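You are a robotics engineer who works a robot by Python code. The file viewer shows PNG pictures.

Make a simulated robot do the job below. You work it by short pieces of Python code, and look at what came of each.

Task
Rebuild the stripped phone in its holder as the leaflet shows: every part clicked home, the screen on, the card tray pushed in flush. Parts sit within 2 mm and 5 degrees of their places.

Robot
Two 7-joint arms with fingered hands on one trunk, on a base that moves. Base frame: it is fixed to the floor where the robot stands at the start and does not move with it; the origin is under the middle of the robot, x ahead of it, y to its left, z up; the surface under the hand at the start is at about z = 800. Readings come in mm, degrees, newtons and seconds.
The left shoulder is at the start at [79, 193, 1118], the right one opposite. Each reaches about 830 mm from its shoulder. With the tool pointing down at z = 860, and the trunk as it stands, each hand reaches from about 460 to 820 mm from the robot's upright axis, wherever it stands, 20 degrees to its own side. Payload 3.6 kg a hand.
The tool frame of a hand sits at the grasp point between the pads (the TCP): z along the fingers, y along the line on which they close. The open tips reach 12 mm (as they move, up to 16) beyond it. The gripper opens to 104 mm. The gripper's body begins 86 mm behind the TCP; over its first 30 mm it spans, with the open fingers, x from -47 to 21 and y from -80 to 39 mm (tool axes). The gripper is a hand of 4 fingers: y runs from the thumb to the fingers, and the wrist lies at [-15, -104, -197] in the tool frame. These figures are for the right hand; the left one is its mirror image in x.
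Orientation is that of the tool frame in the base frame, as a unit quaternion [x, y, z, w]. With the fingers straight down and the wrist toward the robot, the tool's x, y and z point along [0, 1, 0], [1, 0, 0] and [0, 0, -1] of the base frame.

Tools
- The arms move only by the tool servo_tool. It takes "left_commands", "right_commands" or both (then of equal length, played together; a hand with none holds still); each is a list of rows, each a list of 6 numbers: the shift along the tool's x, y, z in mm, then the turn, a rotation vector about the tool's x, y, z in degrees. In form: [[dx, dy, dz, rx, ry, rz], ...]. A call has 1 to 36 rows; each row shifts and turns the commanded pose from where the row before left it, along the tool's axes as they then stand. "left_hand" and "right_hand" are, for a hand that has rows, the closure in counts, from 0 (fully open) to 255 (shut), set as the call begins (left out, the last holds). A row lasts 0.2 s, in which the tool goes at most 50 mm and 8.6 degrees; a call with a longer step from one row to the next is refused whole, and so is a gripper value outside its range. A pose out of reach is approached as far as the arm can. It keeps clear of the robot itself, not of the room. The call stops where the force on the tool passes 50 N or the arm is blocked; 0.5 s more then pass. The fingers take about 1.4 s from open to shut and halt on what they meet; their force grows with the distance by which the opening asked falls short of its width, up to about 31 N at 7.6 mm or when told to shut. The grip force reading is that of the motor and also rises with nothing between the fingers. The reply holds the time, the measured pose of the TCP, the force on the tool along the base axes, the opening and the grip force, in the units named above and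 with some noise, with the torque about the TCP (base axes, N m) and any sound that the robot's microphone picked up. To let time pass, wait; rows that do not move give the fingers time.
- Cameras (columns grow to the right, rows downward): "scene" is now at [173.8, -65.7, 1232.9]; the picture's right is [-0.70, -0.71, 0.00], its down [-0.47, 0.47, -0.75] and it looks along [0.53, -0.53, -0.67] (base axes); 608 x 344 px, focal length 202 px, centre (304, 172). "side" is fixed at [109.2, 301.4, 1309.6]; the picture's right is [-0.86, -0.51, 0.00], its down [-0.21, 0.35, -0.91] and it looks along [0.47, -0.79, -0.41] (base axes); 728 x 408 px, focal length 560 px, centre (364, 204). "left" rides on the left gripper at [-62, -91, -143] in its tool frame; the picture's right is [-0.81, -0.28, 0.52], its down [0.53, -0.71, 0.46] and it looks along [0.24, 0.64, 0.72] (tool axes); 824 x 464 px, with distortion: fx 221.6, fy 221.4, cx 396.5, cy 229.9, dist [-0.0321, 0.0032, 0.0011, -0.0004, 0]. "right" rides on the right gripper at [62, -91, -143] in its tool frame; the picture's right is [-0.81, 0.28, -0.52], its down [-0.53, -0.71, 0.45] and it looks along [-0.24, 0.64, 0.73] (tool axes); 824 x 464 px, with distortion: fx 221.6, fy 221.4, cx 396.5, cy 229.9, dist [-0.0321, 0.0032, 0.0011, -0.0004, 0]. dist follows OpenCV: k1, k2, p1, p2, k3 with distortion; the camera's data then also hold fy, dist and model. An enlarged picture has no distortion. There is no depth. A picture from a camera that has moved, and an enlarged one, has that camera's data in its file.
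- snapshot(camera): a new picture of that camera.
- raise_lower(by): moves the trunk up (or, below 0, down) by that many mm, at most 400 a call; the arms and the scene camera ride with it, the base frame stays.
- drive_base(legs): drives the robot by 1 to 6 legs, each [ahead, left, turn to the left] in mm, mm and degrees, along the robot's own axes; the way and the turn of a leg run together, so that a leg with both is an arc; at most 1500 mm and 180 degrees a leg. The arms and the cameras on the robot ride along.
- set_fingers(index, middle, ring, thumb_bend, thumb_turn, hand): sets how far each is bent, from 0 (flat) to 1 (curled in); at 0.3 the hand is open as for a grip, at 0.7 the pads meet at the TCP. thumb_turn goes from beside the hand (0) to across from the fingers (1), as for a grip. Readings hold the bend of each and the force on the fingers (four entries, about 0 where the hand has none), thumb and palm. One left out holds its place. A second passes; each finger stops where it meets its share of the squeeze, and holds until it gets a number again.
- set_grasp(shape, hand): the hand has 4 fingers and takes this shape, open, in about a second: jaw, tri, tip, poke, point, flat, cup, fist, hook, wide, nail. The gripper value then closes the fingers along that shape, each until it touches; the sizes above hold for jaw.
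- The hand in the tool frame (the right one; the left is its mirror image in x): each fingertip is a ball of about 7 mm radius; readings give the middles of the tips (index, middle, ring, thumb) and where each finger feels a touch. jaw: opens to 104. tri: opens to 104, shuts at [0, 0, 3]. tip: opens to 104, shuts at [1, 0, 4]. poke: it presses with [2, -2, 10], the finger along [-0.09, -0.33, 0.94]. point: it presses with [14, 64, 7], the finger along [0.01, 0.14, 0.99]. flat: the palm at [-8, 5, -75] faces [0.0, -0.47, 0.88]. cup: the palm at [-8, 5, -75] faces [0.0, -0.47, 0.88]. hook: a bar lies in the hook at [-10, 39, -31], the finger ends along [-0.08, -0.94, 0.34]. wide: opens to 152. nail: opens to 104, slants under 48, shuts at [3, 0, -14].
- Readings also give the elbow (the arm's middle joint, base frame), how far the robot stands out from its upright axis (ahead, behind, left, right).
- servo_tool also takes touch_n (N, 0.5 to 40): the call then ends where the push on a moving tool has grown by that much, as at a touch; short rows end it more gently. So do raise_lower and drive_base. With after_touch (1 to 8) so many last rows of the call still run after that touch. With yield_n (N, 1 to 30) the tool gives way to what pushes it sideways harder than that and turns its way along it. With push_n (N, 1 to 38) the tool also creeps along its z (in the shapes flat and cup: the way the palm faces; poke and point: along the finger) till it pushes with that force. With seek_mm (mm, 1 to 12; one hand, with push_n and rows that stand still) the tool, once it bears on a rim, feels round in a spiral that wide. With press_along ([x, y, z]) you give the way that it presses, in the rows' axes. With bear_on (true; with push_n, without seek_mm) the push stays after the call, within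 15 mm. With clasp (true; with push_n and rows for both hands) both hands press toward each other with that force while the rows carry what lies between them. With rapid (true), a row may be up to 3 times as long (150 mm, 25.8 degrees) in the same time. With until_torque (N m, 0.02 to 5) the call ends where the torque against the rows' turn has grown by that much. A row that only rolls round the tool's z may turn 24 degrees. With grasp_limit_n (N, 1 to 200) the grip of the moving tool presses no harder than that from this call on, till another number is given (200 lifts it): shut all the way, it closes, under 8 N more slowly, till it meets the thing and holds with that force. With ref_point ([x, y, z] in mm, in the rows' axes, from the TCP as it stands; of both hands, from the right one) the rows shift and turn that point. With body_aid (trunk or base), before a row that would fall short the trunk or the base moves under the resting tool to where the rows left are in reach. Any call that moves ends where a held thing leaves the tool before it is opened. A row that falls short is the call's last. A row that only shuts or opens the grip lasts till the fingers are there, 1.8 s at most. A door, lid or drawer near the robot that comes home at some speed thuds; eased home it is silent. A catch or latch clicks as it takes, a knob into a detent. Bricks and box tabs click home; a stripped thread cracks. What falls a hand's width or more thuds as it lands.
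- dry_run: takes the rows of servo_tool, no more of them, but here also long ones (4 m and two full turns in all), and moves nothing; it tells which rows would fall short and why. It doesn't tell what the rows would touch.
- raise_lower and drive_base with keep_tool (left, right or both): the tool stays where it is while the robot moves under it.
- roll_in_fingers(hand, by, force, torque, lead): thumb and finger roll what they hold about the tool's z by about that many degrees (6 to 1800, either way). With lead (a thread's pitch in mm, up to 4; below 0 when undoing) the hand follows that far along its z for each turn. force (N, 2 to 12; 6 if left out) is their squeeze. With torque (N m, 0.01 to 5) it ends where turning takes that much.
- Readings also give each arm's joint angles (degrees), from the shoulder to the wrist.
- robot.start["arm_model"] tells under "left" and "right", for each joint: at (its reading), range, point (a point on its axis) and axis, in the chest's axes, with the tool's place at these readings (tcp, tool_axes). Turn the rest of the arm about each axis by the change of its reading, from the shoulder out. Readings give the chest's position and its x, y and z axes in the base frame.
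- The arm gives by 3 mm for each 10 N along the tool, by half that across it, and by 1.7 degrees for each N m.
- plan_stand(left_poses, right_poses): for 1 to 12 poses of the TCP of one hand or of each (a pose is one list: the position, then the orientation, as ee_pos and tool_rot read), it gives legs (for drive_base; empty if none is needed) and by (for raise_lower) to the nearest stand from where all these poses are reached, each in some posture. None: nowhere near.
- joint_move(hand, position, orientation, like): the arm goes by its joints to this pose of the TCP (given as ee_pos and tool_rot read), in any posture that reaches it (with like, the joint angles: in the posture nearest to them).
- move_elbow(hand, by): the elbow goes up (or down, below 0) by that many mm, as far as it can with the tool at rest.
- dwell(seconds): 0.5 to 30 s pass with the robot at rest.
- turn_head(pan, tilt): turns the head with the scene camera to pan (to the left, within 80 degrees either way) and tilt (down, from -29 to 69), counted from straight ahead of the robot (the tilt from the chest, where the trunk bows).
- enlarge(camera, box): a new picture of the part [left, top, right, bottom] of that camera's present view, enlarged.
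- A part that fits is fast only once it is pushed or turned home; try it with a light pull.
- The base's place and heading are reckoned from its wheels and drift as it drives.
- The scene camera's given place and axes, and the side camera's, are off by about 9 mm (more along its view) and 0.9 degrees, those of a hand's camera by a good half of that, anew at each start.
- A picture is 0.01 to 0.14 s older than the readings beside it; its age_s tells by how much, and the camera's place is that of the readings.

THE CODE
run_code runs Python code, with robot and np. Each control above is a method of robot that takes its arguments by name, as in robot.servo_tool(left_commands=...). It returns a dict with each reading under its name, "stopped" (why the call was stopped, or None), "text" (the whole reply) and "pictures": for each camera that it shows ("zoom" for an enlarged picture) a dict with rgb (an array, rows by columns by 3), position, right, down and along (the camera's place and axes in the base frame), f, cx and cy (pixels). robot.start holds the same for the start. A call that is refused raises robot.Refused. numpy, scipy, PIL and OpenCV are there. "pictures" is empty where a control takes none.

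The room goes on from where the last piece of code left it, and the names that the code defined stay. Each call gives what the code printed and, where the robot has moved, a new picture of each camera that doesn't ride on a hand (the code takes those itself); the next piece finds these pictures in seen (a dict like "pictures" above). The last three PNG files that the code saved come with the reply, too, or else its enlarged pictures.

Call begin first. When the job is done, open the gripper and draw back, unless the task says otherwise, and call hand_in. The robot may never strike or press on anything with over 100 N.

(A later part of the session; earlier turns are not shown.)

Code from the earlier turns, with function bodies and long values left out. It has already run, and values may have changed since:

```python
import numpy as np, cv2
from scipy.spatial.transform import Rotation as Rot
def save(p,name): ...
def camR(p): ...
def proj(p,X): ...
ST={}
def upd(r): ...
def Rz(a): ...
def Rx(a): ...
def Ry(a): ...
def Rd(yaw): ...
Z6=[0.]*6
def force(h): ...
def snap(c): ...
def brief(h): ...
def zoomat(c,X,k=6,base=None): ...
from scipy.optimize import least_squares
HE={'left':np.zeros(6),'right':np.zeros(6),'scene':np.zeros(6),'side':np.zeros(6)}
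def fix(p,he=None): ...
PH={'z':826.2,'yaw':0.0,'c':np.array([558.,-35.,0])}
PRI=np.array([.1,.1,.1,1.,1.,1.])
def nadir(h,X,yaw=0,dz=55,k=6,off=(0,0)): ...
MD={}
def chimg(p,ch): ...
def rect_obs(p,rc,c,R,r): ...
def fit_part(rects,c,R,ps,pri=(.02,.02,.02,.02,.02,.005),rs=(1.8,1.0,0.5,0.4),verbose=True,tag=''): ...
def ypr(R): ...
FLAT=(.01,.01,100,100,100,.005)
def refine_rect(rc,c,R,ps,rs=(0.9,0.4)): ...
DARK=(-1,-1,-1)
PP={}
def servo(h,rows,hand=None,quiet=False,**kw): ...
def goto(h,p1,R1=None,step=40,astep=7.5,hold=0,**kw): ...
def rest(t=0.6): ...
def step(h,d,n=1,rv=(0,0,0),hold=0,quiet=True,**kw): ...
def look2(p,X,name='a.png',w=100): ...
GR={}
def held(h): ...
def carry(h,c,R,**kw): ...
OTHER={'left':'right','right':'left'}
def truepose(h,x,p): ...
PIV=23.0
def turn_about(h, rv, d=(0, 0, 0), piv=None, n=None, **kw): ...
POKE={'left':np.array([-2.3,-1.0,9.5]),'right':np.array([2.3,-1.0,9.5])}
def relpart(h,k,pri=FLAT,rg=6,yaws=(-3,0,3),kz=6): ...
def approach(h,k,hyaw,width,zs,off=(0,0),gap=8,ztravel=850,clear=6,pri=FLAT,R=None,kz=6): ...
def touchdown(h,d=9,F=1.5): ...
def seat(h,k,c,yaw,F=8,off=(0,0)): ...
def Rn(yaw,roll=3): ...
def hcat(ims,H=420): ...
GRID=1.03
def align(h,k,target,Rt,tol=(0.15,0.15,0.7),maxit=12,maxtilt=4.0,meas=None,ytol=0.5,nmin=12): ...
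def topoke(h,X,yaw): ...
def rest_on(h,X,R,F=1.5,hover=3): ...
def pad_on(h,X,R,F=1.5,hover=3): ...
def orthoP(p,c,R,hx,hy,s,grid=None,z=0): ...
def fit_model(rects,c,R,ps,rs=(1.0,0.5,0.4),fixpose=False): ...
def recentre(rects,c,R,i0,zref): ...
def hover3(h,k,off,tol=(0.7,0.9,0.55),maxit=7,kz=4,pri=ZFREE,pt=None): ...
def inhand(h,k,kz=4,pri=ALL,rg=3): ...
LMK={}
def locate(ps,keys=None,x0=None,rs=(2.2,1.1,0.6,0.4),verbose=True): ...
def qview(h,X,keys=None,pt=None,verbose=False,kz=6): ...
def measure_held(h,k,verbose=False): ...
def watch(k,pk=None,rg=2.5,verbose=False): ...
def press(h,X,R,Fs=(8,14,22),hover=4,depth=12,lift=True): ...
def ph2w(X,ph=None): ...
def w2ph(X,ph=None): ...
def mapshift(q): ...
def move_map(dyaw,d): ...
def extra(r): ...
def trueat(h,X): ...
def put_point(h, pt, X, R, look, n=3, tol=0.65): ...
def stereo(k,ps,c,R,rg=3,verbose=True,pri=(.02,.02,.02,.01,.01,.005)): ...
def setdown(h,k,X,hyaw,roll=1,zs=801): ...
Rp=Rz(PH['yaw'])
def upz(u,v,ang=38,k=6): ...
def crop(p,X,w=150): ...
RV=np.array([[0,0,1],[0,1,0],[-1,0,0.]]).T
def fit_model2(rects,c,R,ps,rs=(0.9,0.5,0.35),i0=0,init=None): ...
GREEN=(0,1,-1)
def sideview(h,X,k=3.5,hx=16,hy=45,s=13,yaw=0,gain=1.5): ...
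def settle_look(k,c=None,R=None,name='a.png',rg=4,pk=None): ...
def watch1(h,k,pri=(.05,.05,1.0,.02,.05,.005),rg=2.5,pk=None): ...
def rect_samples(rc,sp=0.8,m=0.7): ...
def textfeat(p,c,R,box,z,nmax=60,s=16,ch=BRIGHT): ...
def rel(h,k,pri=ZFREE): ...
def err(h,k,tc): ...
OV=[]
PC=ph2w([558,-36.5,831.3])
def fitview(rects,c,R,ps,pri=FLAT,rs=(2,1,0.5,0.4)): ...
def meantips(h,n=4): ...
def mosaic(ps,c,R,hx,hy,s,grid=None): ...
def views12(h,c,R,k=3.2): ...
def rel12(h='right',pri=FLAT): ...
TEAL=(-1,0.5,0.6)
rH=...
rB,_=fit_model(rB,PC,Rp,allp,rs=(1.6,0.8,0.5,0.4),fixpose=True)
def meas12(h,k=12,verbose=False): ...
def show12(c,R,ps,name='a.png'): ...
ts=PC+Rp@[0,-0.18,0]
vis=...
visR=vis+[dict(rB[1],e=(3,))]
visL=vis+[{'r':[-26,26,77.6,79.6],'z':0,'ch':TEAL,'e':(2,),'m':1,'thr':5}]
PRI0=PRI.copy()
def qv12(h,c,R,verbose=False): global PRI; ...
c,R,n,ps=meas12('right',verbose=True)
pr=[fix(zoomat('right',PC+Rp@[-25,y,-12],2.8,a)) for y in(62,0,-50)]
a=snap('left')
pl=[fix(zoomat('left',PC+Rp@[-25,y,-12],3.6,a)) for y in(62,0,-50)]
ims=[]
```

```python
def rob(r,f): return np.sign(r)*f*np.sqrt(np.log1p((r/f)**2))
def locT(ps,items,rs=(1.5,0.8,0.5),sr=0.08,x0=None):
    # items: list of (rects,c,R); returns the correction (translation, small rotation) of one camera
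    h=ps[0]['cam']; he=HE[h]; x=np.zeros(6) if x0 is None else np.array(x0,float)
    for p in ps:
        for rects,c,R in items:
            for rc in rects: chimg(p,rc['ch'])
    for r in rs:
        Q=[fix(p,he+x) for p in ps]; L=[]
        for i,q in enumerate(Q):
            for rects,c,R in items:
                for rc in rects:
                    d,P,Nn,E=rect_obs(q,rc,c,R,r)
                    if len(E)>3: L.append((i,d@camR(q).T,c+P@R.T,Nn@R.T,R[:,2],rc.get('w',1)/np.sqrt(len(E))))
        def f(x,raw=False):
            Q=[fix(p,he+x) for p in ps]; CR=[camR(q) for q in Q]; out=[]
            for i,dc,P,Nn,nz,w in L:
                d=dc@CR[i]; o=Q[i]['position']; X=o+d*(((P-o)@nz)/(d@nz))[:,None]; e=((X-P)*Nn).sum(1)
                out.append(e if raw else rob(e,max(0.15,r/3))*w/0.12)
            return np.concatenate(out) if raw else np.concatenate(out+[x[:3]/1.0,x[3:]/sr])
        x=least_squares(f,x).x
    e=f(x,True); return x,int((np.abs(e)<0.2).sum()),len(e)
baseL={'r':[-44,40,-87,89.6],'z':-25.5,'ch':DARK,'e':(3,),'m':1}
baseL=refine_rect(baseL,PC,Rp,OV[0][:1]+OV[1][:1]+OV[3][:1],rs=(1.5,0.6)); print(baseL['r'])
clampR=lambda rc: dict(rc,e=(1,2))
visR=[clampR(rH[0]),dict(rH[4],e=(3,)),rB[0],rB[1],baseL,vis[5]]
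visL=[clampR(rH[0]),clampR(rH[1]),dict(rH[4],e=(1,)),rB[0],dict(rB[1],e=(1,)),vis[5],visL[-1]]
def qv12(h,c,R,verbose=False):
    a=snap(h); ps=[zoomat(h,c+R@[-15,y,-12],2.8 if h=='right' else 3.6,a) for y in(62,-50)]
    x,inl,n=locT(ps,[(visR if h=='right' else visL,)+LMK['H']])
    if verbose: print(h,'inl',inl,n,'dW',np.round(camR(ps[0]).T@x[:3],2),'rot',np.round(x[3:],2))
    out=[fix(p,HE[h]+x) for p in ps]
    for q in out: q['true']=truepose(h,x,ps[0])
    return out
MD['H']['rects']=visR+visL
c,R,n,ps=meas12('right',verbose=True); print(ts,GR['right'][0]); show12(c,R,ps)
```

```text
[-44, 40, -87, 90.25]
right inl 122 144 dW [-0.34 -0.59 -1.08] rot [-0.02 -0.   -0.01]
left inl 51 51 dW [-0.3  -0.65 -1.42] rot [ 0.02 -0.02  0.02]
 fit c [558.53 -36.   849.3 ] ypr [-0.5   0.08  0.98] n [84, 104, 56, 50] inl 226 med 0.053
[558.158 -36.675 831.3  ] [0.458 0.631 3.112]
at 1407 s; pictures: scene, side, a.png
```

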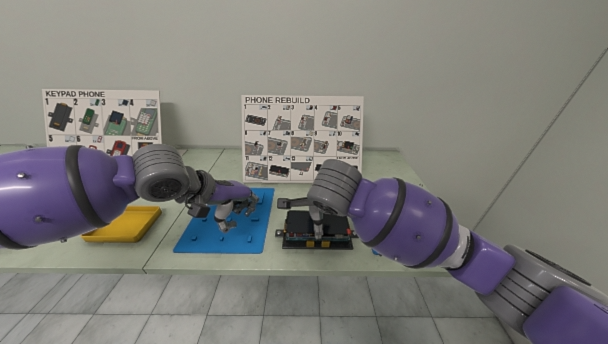

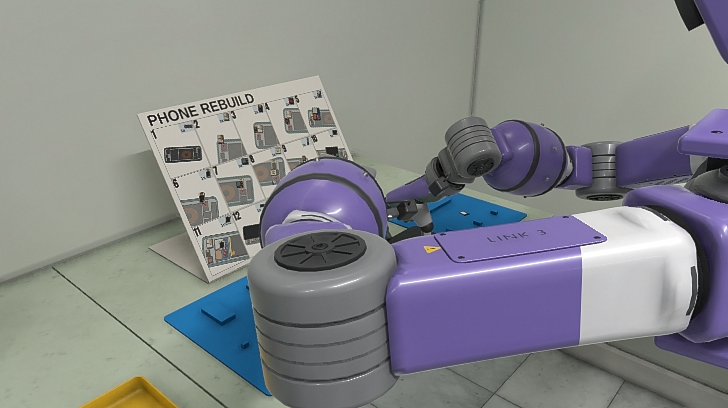

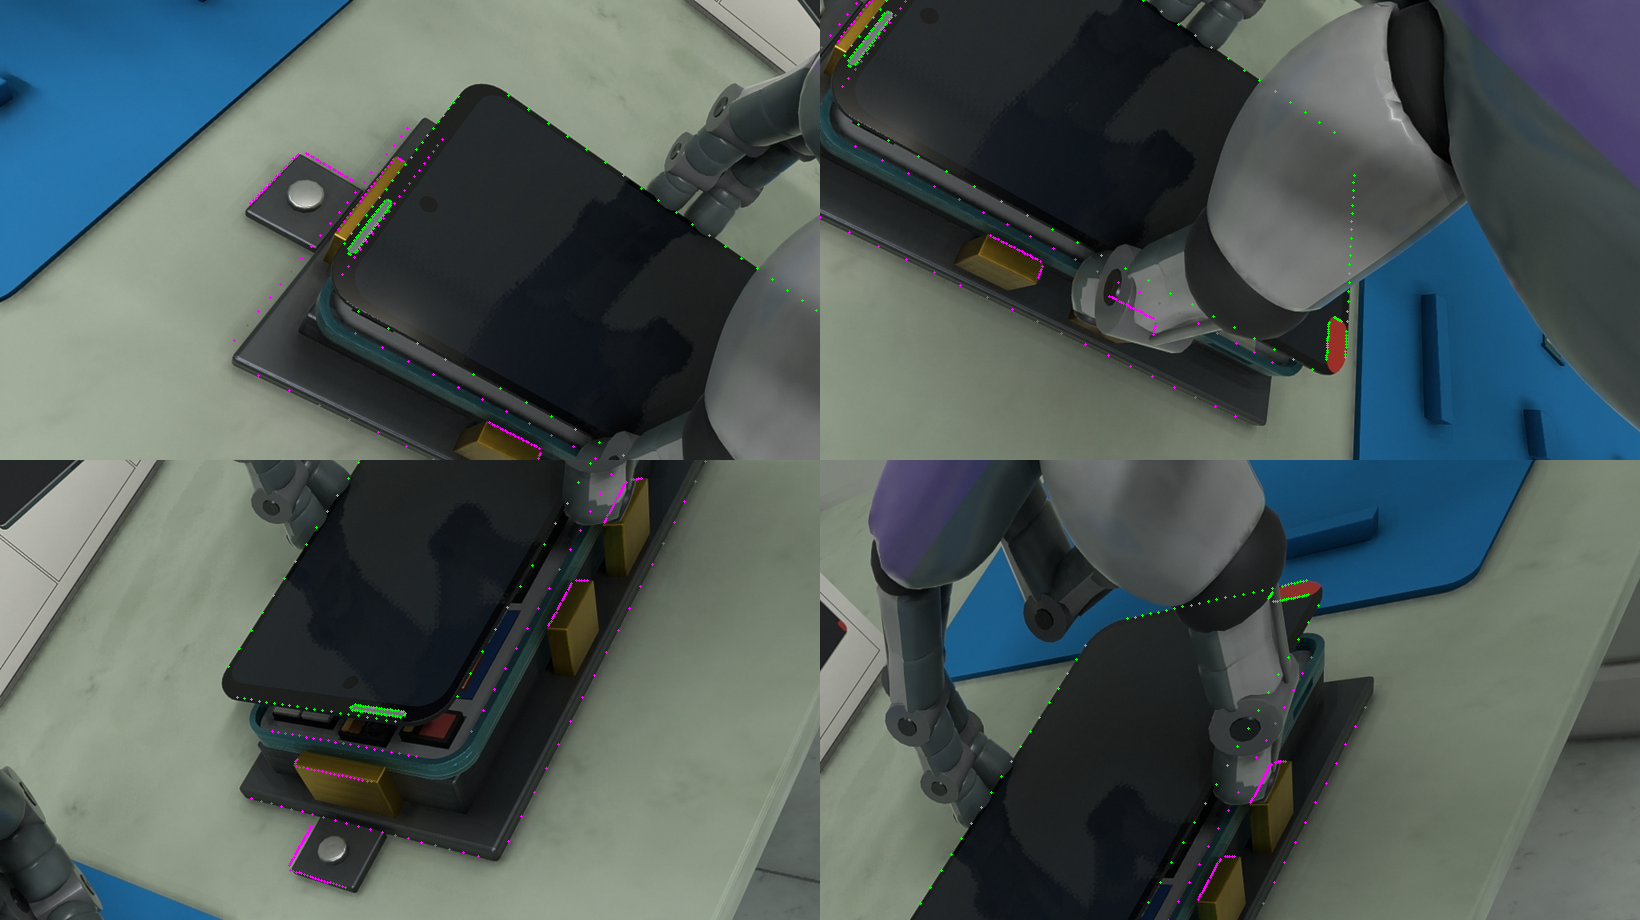

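```python
visR=[r_ for r_ in visR if r_ is not baseL]; MD['H']['rects']=visR+visL
def align12(z,tol=0.3,maxit=6):
    h='right'
    for it in range(maxit):
        c,R,n,ps=meas12(h); cb=c-R[:,2]*0.85; e=np.array([ts[0],ts[1],z])-cb; dr=np.degrees(Rot.from_matrix(Rp@R.T).as_rotvec()); ff=ST[h+'_finger forces']
        print(f' {it}:n{n} e{np.round(e,2)} r{np.round(dr,2)} ff{ff} F{np.round(force(h),1)} gz{GR[h][0][2]:.1f}')
        if n<80 or np.linalg.norm(force(h))>3: print('STOP'); return None
        if np.abs(e[:2]).max()<tol and abs(e[2])<0.6 and abs(dr[2])<0.3 and abs(dr[0])<0.45 and abs(dr[1])<1.6: print('ok'); return c,R,ps
        if it==maxit-1: break
        tp,tR=ps[0]['true']; arm=cb-(tp-tR[:,2]*PIV); best=None
        rz=np.round(dr[2]*2)/2 if abs(dr[2])>0.27 else 0; a=np.round(dr[0]*2)/2 if abs(dr[0])>0.35 else 0
        for b in np.arange(-3,3.1,.5):
            if abs(dr[1]-b)>1.3: continue
            s=Rot.from_rotvec(np.radians([a,b,rz])).apply(arm)-arm; d=np.round((e-s)/GRID)*GRID; r_=e-s-d
            cost=(r_[0]/tol*2)**2+(dr[1]-b)**2+0.7*(b!=0)
            if best is None or cost<best[0]: best=(cost,b,d)
        rv=[a,best[1],rz]; d=best[2]
        if not np.any(rv) and not np.any(d): print('best'); return c,R,ps
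        if np.any(rv): turn_about(h,rv,d,n=max(1,int(np.abs(d).max()/3)))
        else: step(h,d,max(1,int(np.abs(d).max()/3)))
    print('not aligned'); return c,R,ps
res=align12(838.5,0.4)
if res: res=align12(834.9,0.4,5)
if res: show12(*res)
```

```text
0:n230 e[-0.39 -0.73 -9.93] r[-0.97 -0.08  0.22] ff[3.2, 4.2, 0.0, 0.0, 7.5, 0.1] F[ 0.   0.3 -0.3] gz3.1
 1:n228 e[-1.39 -0.92  0.75] r[-0.01 -0.57  0.25] ff[3.3, 4.1, 0.0, 0.0, 7.5, 0.0] F[ 0.2  0.7 -1.2] gz3.0
 2:n215 e[-0.24  0.46  0.5 ] r[-0.68  0.96  0.78] ff[3.3, 4.1, 0.0, 0.1, 7.5, 0.0] F[-0.1 -1.1 -0.6] gz3.3
 3:n214 e[-0.17 -0.55 -0.03] r[-0.41 -0.13 -0.41] ff[3.3, 4.0, 0.0, 0.1, 7.4, 0.0] F[-0.4 -0.1 -0.6] gz3.3
 4:n205 e[ 0.21 -0.06 -0.28] r[ 2.83 -0.36 -0.68] ff[3.4, 4.6, 0.0, 0.1, 7.9, 0.1] F[-0.3  0.   0.3] gz2.9
 5:n217 e[ 0.58  0.15 -0.34] r[-0.39  1.13  0.45] ff[3.3, 4.5, 0.0, 0.0, 7.7, 0.0] F[-0.5  0.4 -0.3] gz2.9
not aligned
 0:n208 e[ 0.75  0.01 -4.11] r[-0.48  1.16  0.43] ff[3.3, 4.4, 0.1, 0.0, 7.7, 0.0] F[ 0.2  0.5 -1.3] gz2.6
 1:n194 e[-0.98 -0.05 -0.58] r[-0.93  0.46 -0.23] ff[3.2, 4.4, 0.0, 0.0, 7.6, 0.0] F[-0.1  0.3 -0.9] gz2.4
 2:n202 e[ 0.87  0.35 -0.17] r[ 0.27  1.23 -0.17] ff[3.1, 4.9, 0.0, 0.0, 7.0, 0.0] F[0.3 1.  1.3] gz2.2
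 3:n194 e[ 0.36  0.53 -0.41] r[ 0.99 -0.39 -0.23] ff[2.8, 7.3, 0.1, 0.0, 7.7, 0.0] F[-1.4 -0.1  3.2] gz2.2
STOP
at 1416 s; pictures: scene, side, 4558_zoom.png, 4560_zoom.png, 4561_zoom.png
```

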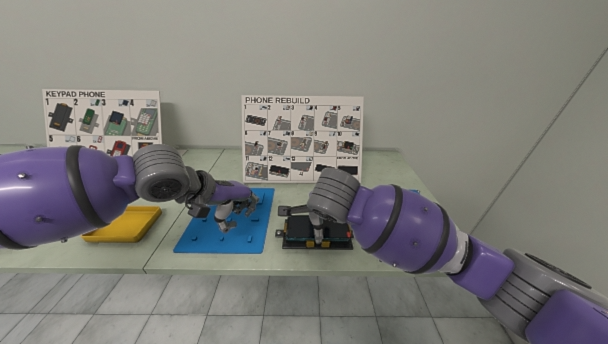

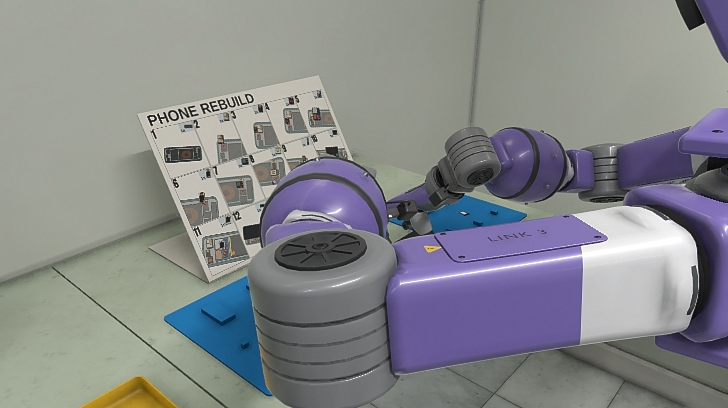

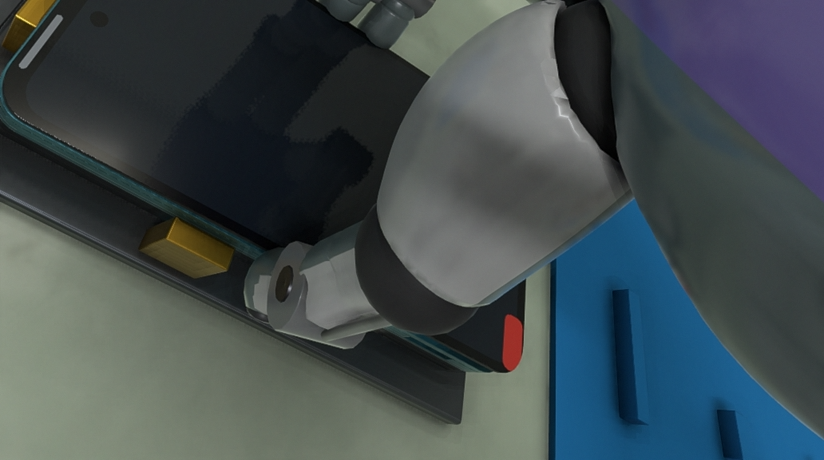

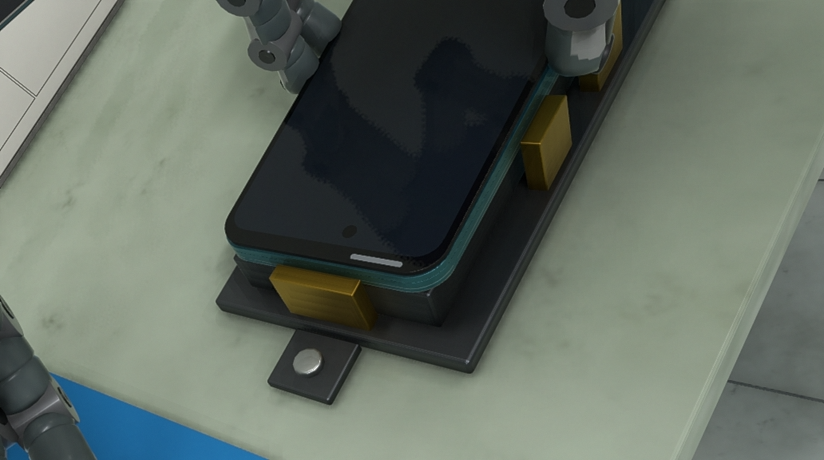

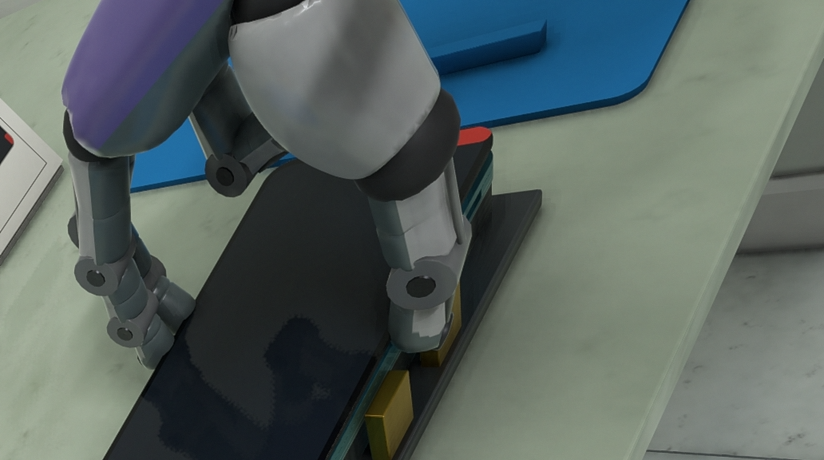

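```python
def err12():
    c,R,n,ps=meas12('right'); cb=c-R[:,2]*1.7; e=ts-cb; dr=np.degrees(Rot.from_matrix(Rp@R.T).as_rotvec())
    print(f'n{n} e{np.round(e,2)} r{np.round(dr,2)} ff{ST["right_finger forces"]} F{np.round(force("right"),1)}'); return e,dr,(c,R,ps)
turn_about('right',[0.5,0,0],[0,0,0.9],n=1); e,dr,res=err12(); show12(*res)
```

```text
n192 e[ 0.31  0.59 -3.09] r[ 0.9  -0.27 -0.35] ff[2.7, 5.3, 0.1, 0.0, 7.5, 0.1] F[-0.3 -0.1  1.4]
at 1417 s; pictures: scene, side, a.png
```

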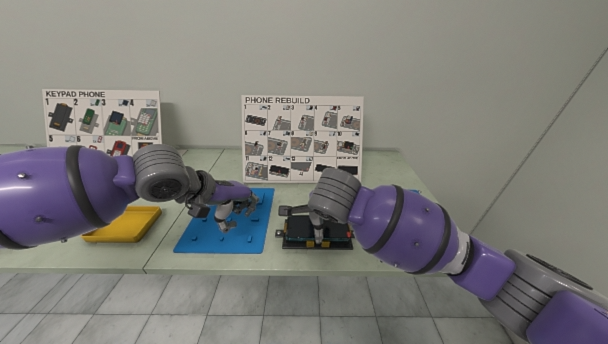

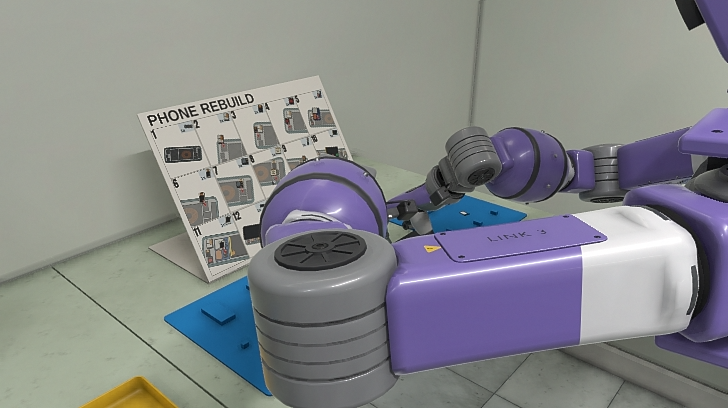

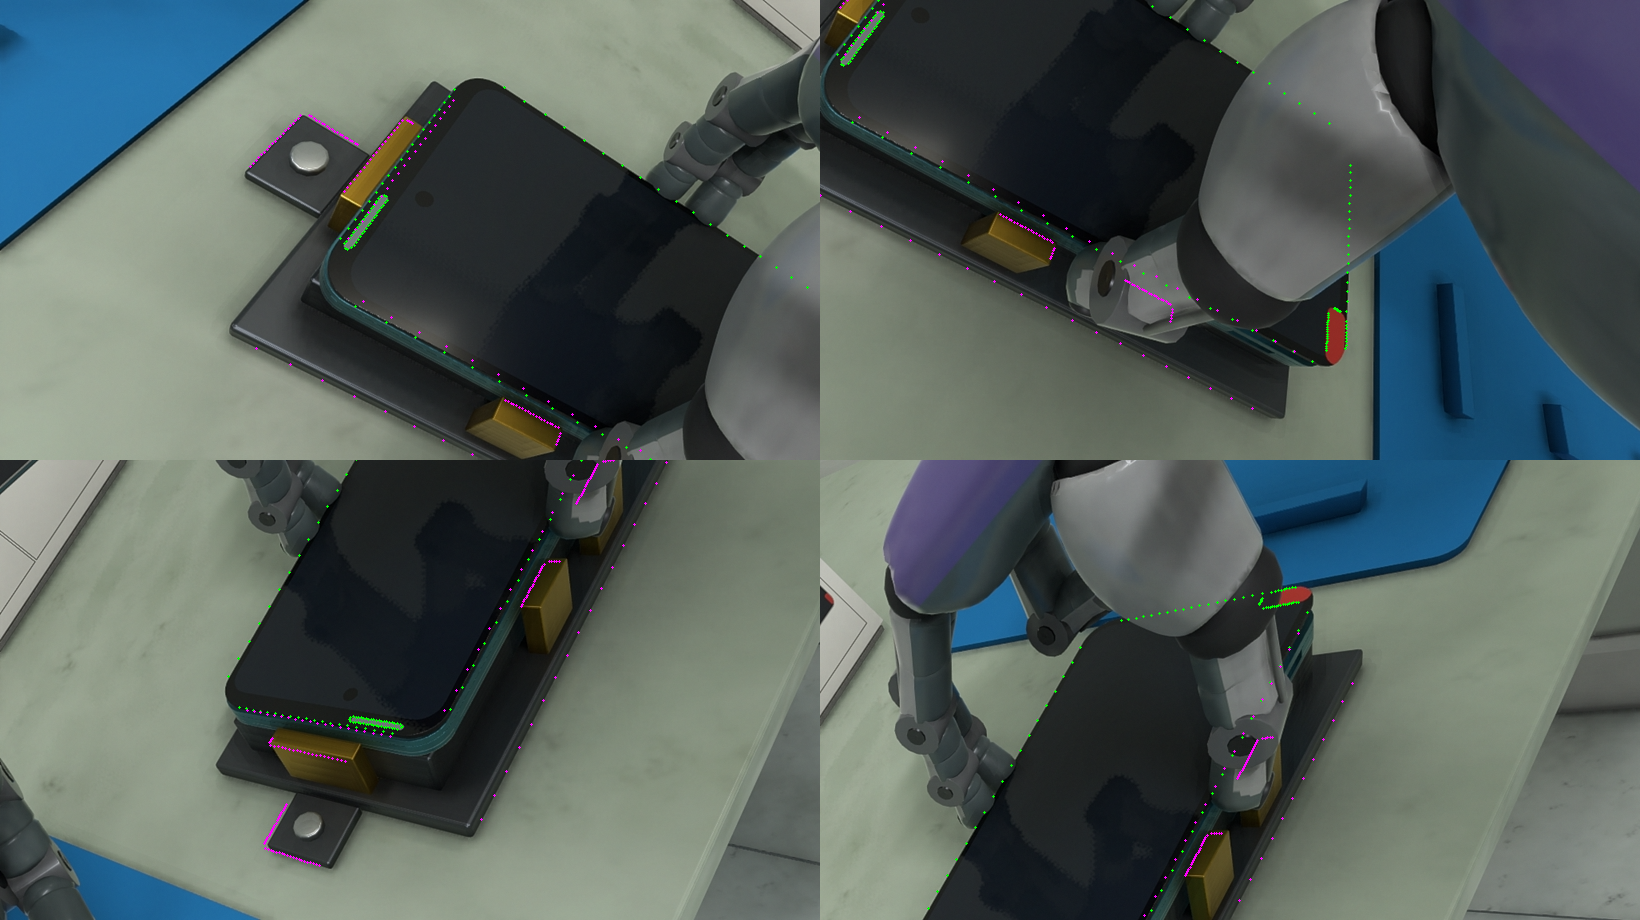

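```python
servo('right',[Z6]*4,hand=50); step('right',[0,0,30],4)
goto('right',[560,-190,890],Rd(0),quiet=True)
def phoneviews(h,k=3.5,ys=(55,0,-55)):
    rest(0.5); a=snap(h); return [zoomat(h,PC+Rp@[0,y,-4],k,a) for y in ys]
goto('left',[600,60,890],Rd(0),quiet=True); nadir('left',PC,0,dz=55,off=(-75,0)); pl=[fix(p) for p in phoneviews('left')]
save(np.clip(mosaic(pl[::-1],PC+[0,0,1.7],Rp,50,95,7.5)*1.3,0,255),'a.png'); print(pl[0]['position']-PC)
```

```text
right t=1418.9 p=[557.3 -38.1 836.6] yaw=0.4 z=[ 0.018 -0.022 -1.   ] F=[-0.5  0.   0.2] w=83.3 g=0.0 ff=[0.0, 0.0, 0.1, 0.1, 0.0, 0.0] stop=None 
[-71.887  -1.358 195.721]
at 1425 s; pictures: scene, side, a.png
```

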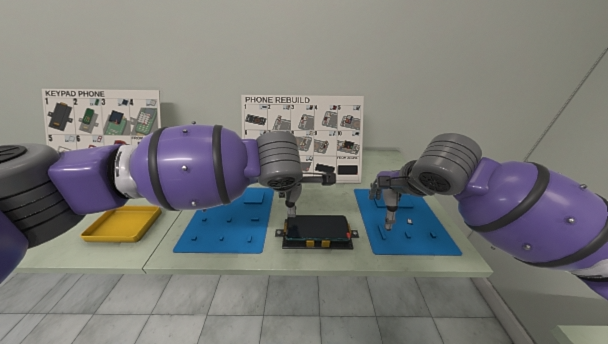

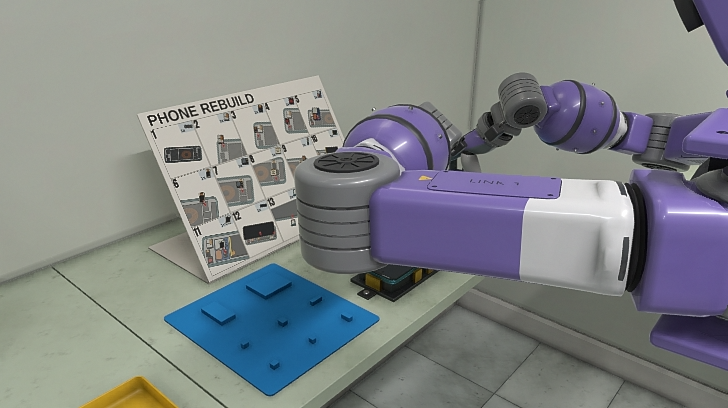

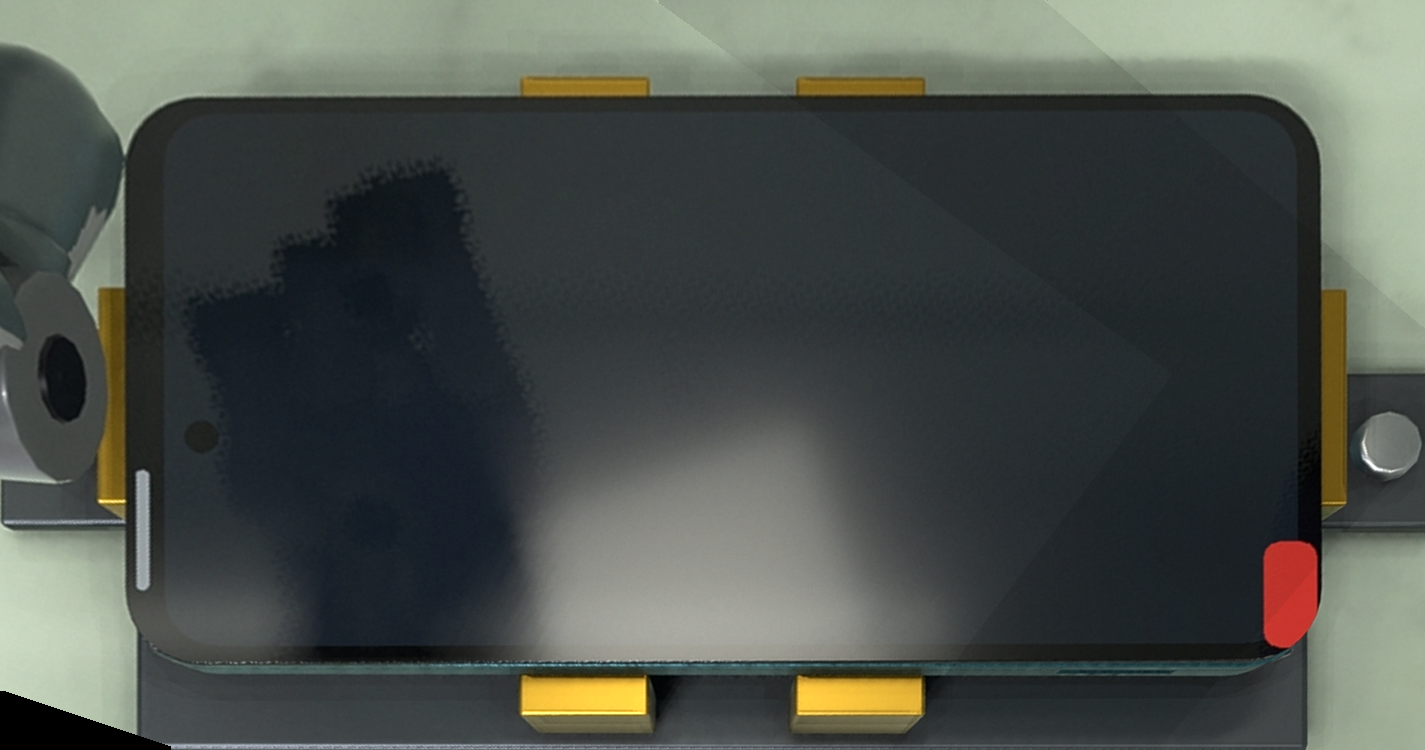

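```python
topH=[dict(rH[0]),dict(rH[1]),dict(rH[2],e=(1,2,3)),dict(rH[3],e=(1,2,3)),rH[4],rH[5],rB[0],rB[2]]
def screenpose(h,items=topH):
    ps=phoneviews(h); x,inl,n=locT(ps,[(items,)+LMK['H']]); qs=[fix(p,HE[h]+x) for p in ps]; print(h,'inl',inl,n,np.round(camR(ps[0]).T@x[:3],2),np.round(x[3:],2)); return qs
qs=screenpose('left')
c,R,n=fit_part(MD[12]['rects'][:4],ts+[0,0,1.7],Rp,qs,pri=FLAT,rs=(1.5,0.8,0.4)); print('offset',Rp.T@(c-ts),ypr(R)[0]-PH['yaw'])
goto('left',[560,40,868],Rd(0)@Rx(-40),quiet=True); rest(); print(brief('left'))
a=snap('left'); ql=[fix(zoomat('left',PC+Rp@[-38,y,-3],6,a)) for y in(60,20,-20,-60)]; print(ql[0]['position']-PC)
save(np.clip(np.vstack([mosaic(ql,PC+Rp@[-37.9,y,-3],Rp@RV,9,45,15) for y in(42,-42)])*1.6,0,255),'a.png')
```

```text
left inl 360 402 [ 0.81  0.86 -0.48] [0.08 0.04 0.07]
 fit c [558.3  -37.05 833.  ] ypr [-0. -0.  0.] n [73, 108, 68] inl 177 med 0.074
offset [ 0.14  -0.373  1.7  ] 0.27036140540641507
left t=1427.5 p=[559.5  39.6 867.8] yaw=-0.1 z=[ 0.641  0.003 -0.768] F=[-0.   0.6 -1. ] w=26.7 g=0.0 ff=[0.0, 0.0, 0.0, 0.0, 0.1, 0.0] stop=None
[-156.204   15.191   88.607]
at 1428 s; pictures: scene, side, a.png
```

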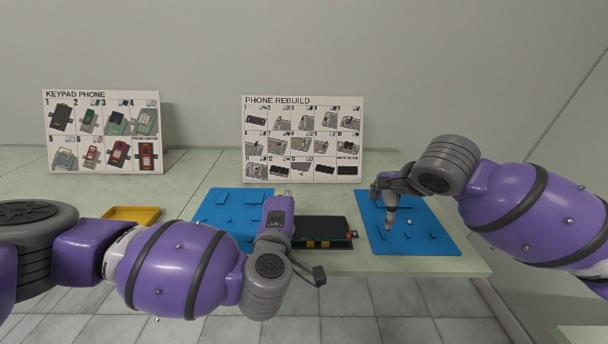

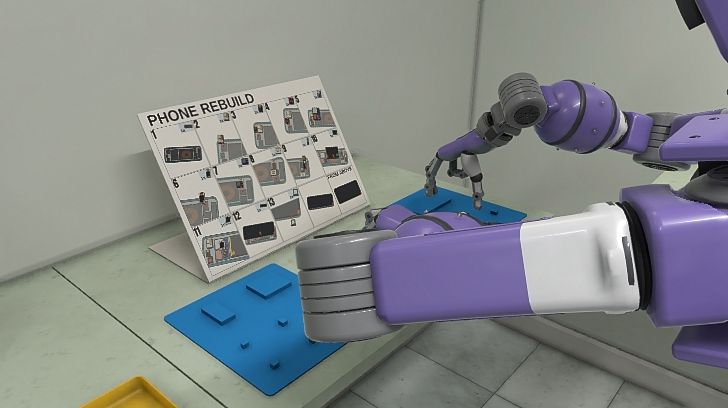

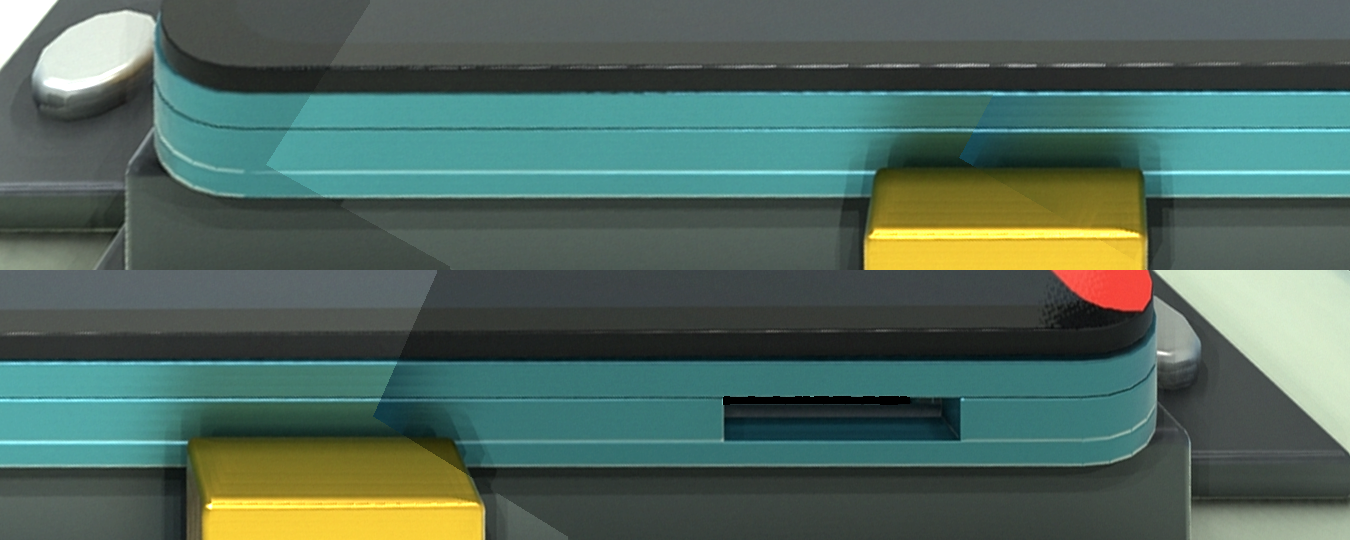

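```python
goto('left',[570,0,890],Rd(0)@Rx(-10),quiet=True)
upd(robot.set_grasp(shape='poke',hand='left')); rest(1.5)
def press2(h,X,R,Fs=(8,14,22),hover=4,depth=12):
    p=np.asarray(X,float)+[0,0,hover]-R@POKE[h]
    goto(h,p+[0,0,8],R,quiet=True); goto(h,p,R,quiet=True); ok=False
    for F in Fs:
        r=step(h,[0,0,-depth],int(depth*2),touch_n=F,quiet=False); r2=rest(0.5)
        ok='heard' in r['text'] or 'heard' in r2['text']
        if 'heard' in r2['text']: print(extra(r2))
        if ok: break
        step(h,[0,0,4],2)
    step(h,[0,0,12],2); print('SNAP' if ok else 'no sound',F); return ok
press2('left',ts+[0,0,1.7],Rd(0)@Rx(-10),Fs=(8,14))
```

```text
left t=1437.1 p=[556.7 -33.4 843.1] yaw=0.1 z=[ 0.178 -0.    -0.984] F=[-1.   0.1  2.2] w=0.0 g=0.1 ff=[1.7, 0.0, 0.0, 0.0, 0.0, 0.1] stop=stopped in row 17 (left hand): the force on the tool changed by as much as  heard: snap | 
SNAP 8
at 1439 s; pictures: scene, side
```

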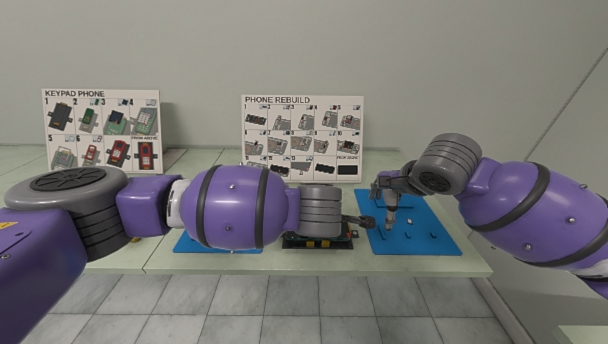

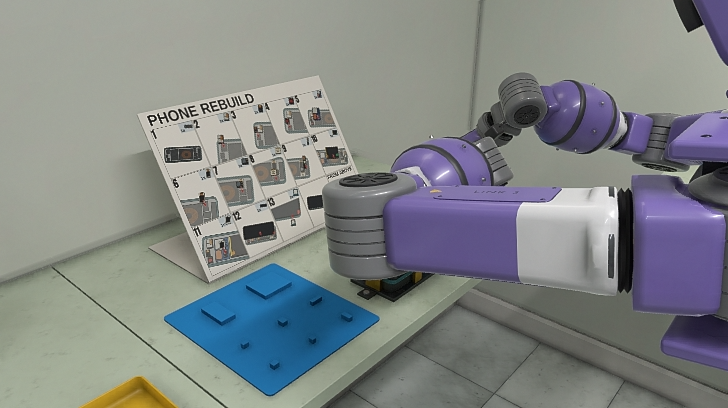

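```python
goto('left',[560,60,900],Rd(0),quiet=True)
upd(robot.set_grasp(shape='nail',hand='right')); servo('right',[Z6]*3,hand=200,quiet=True)
XT=np.array([600,-303,805.])
V13=[nadir('right',XT,0,dz=35,off=(-35,0)),nadir('right',XT,0,dz=30,off=(-130,0)),nadir('right',XT,40,dz=30,off=(-20,-110)),nadir('right',XT,0,dz=35,off=(-30,120))]
save(np.hstack([np.clip(orthoP(q,XT,Rz(-15),14,11,15,2)*1.3,0,255) for q in V13]),'a.png')
save(hcat([crop(q,XT,110) for q in V13],340),'b.png')
```

```text
right t=1449.0 p=[ 680.5 -397.9  834.1] yaw=37.3 z=[-0.     0.004 -1.   ] F=[-0.  -0.3 -0.9] w=22.6 g=0.1 ff=[0.0, 0.0, 0.1, 0.0, 0.0, 0.1] stop=None right hand out of reach, approached as far as the arm can: row 6 (row 6: the arm is stretched; short by 10.0 mm and 3.0 degrees)
at 1452 s; pictures: scene, side, a.png, b.png
```

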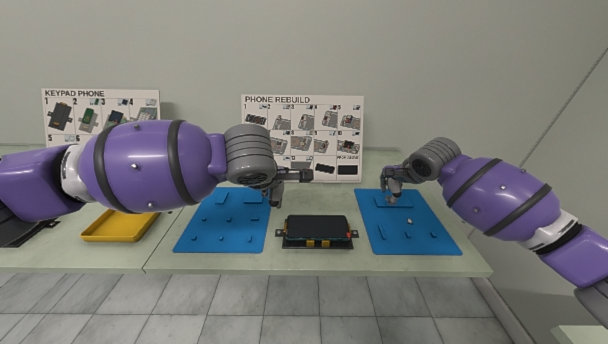

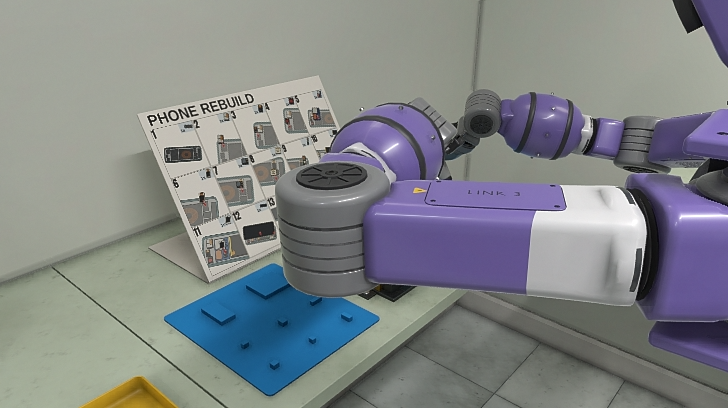

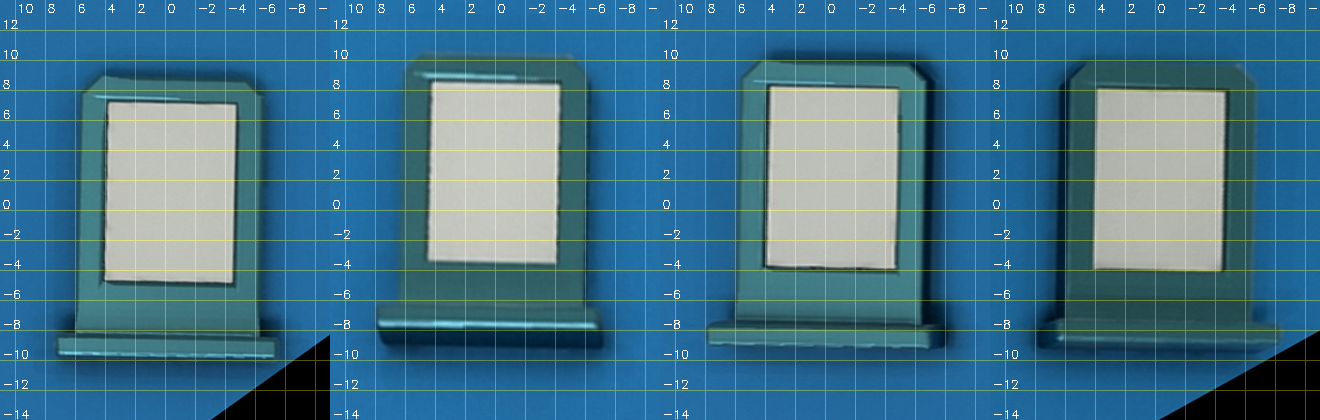

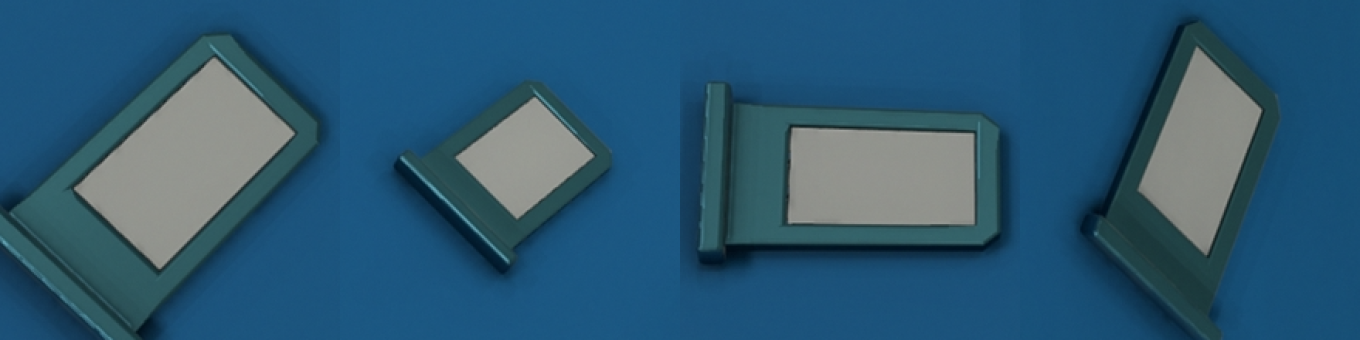

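```python
r13=[{'r':[-6.05,6.05,-4.33,4.33],'z':0,'ch':(1,0.3,0)},{'r':[-9,7.6,-6.1,6.1],'z':-0.5,'ch':GREEN,'e':(1,2,3),'m':1.6,'thr':4},{'r':[-11.1,-9.6,-7.4,7.4],'z':0,'ch':GREEN,'e':(0,2,3),'m':0.4,'thr':4}]
Rt0=Rz(-16)@Ry(1.9)
r13f,cs,R=fit_model2(r13,XT+Rz(-15)@[2,-0.2,-0.3],Rt0,V13)
MD[13]={'L':19,'W':15,'H':1.2,'rects':[{'r':[-6.03,6.03,-4.33,4.33],'z':0,'ch':(1,0.3,0)}]}; PP[13]=(np.mean(cs,0),R); print(PP[13][0],ypr(R))
yaw=ypr(R)[0]+90; Rh=Rn(yaw,1.0)
goto('right',[620,-290,850],Rd(40),quiet=True)
res=approach('right',13,yaw,15,803.2,off=(-10.1,0),R=Rh,ztravel=835,gap=8,clear=5)
print(brief('right'),meantips('right',3)[[0,3]])
look2(res[2],res[0])
```

```text
med 0.027 yaw -16.062506121205605 [[ 600.8 -303.8  804.7]
 [ 602.5 -303.8  804.7]
 [ 601.8 -304.1  804.7]
 [ 601.7 -304.2  804.7]]
   [-5.83, 6.19, -4.03, 4.5] 0.0
   [-9.0, 7.97, -6.0, 6.42] 0.23
   [-11.13, -9.6, -7.19, 7.61] 1.48
[ 601.689 -303.967  804.703] [-16.063   1.9    -0.   ]
 0:n13 e[-3.5  0.6 -8.8] dyaw -89.2; 1:n39 e[ 4.  -1.8  0.6] dyaw -88.7; 2:n33 e[-0.3  0.1 -0.5] dyaw -89.0; ok
right t=1458.7 p=[ 593.8 -301.   800.7] yaw=73.9 z=[ 0.003  0.014 -1.   ] F=[ 0.9 -0.8  0.1] w=16.2 g=0.1 ff=[0.0, 0.1, 0.0, 0.1, 0.1, 0.1] stop=None [[  3.5  16.1 -12.5]
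 [  2.5 -17.6 -14.7]]
at 1460 s; pictures: scene, side, a.png
```

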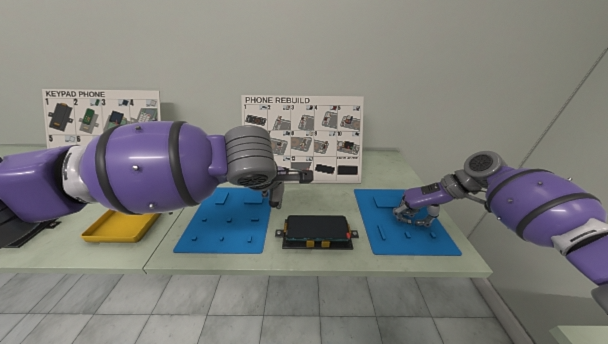

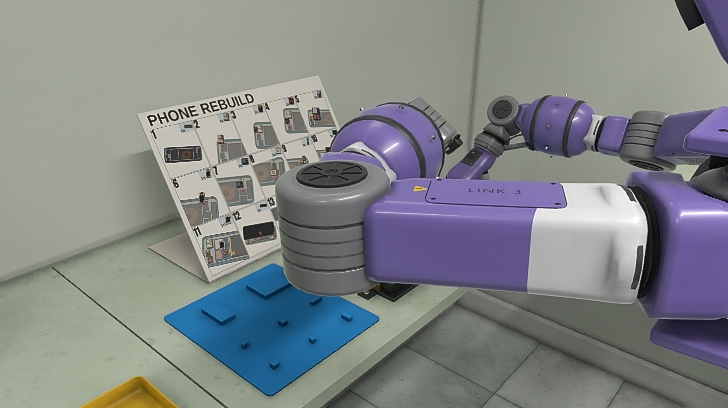

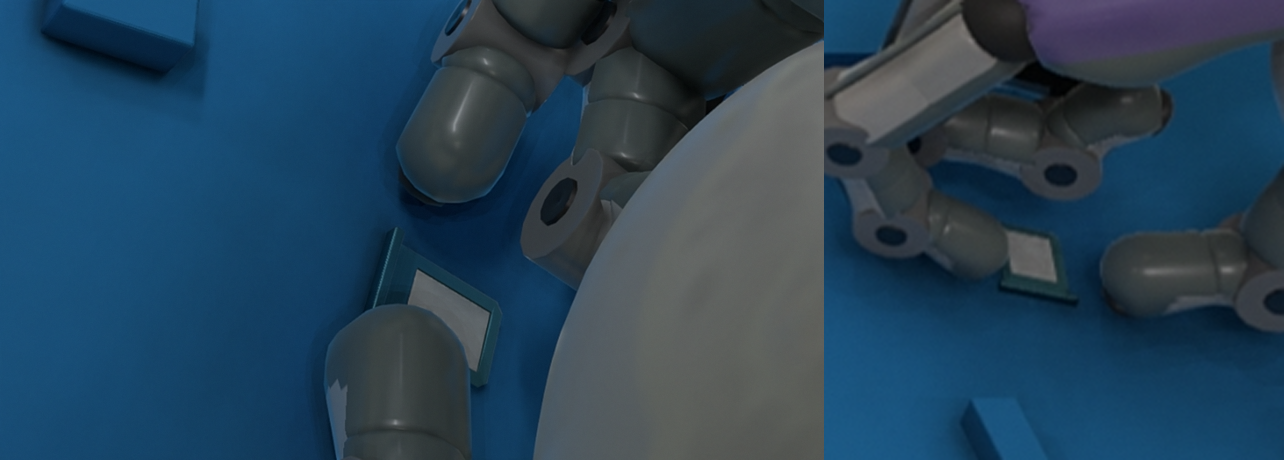

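```python
PP[13]=(res[0],res[1])
touchdown('right',8,F=1.5)
c2,R2,n,tp,tR,p=relpart('right',13,yaws=(0,)); g=tR.T@(c2+R2@[-10.55,0,0]-tp); print(n,'plate in tool',g,ST.get('right_touch'))
look2(p,c2)
```

```text
right t=1463.4 p=[ 594.1 -301.3  796.3] yaw=73.9 z=[ 0.003  0.014 -1.   ] F=[-0.4 -1.   0.4] w=17.8 g=0.1 ff=[0.1, 0.0, 0.0, 0.0, 0.0, 0.1] stop=stopped in row 13 (right hand): the force on the tool changed by as much as 
  down right t=1463.9 p=[ 594.1 -301.3  796.3] yaw=73.9 z=[ 0.003  0.014 -1.   ] F=[-0.6 -0.3 -0.8] w=17.9 g=0.0 ff=[0.2, 0.0, 0.0, 0.0, 0.0, 0.0] stop=None
41 plate in tool [ 3.525 -0.811 -8.016] [[7.6, 38.3, 5.4], [-9.4, 39.6, 5.2], None, [1.0, -38.4, 2.1]]
at 1464 s; pictures: scene, side, a.png
```

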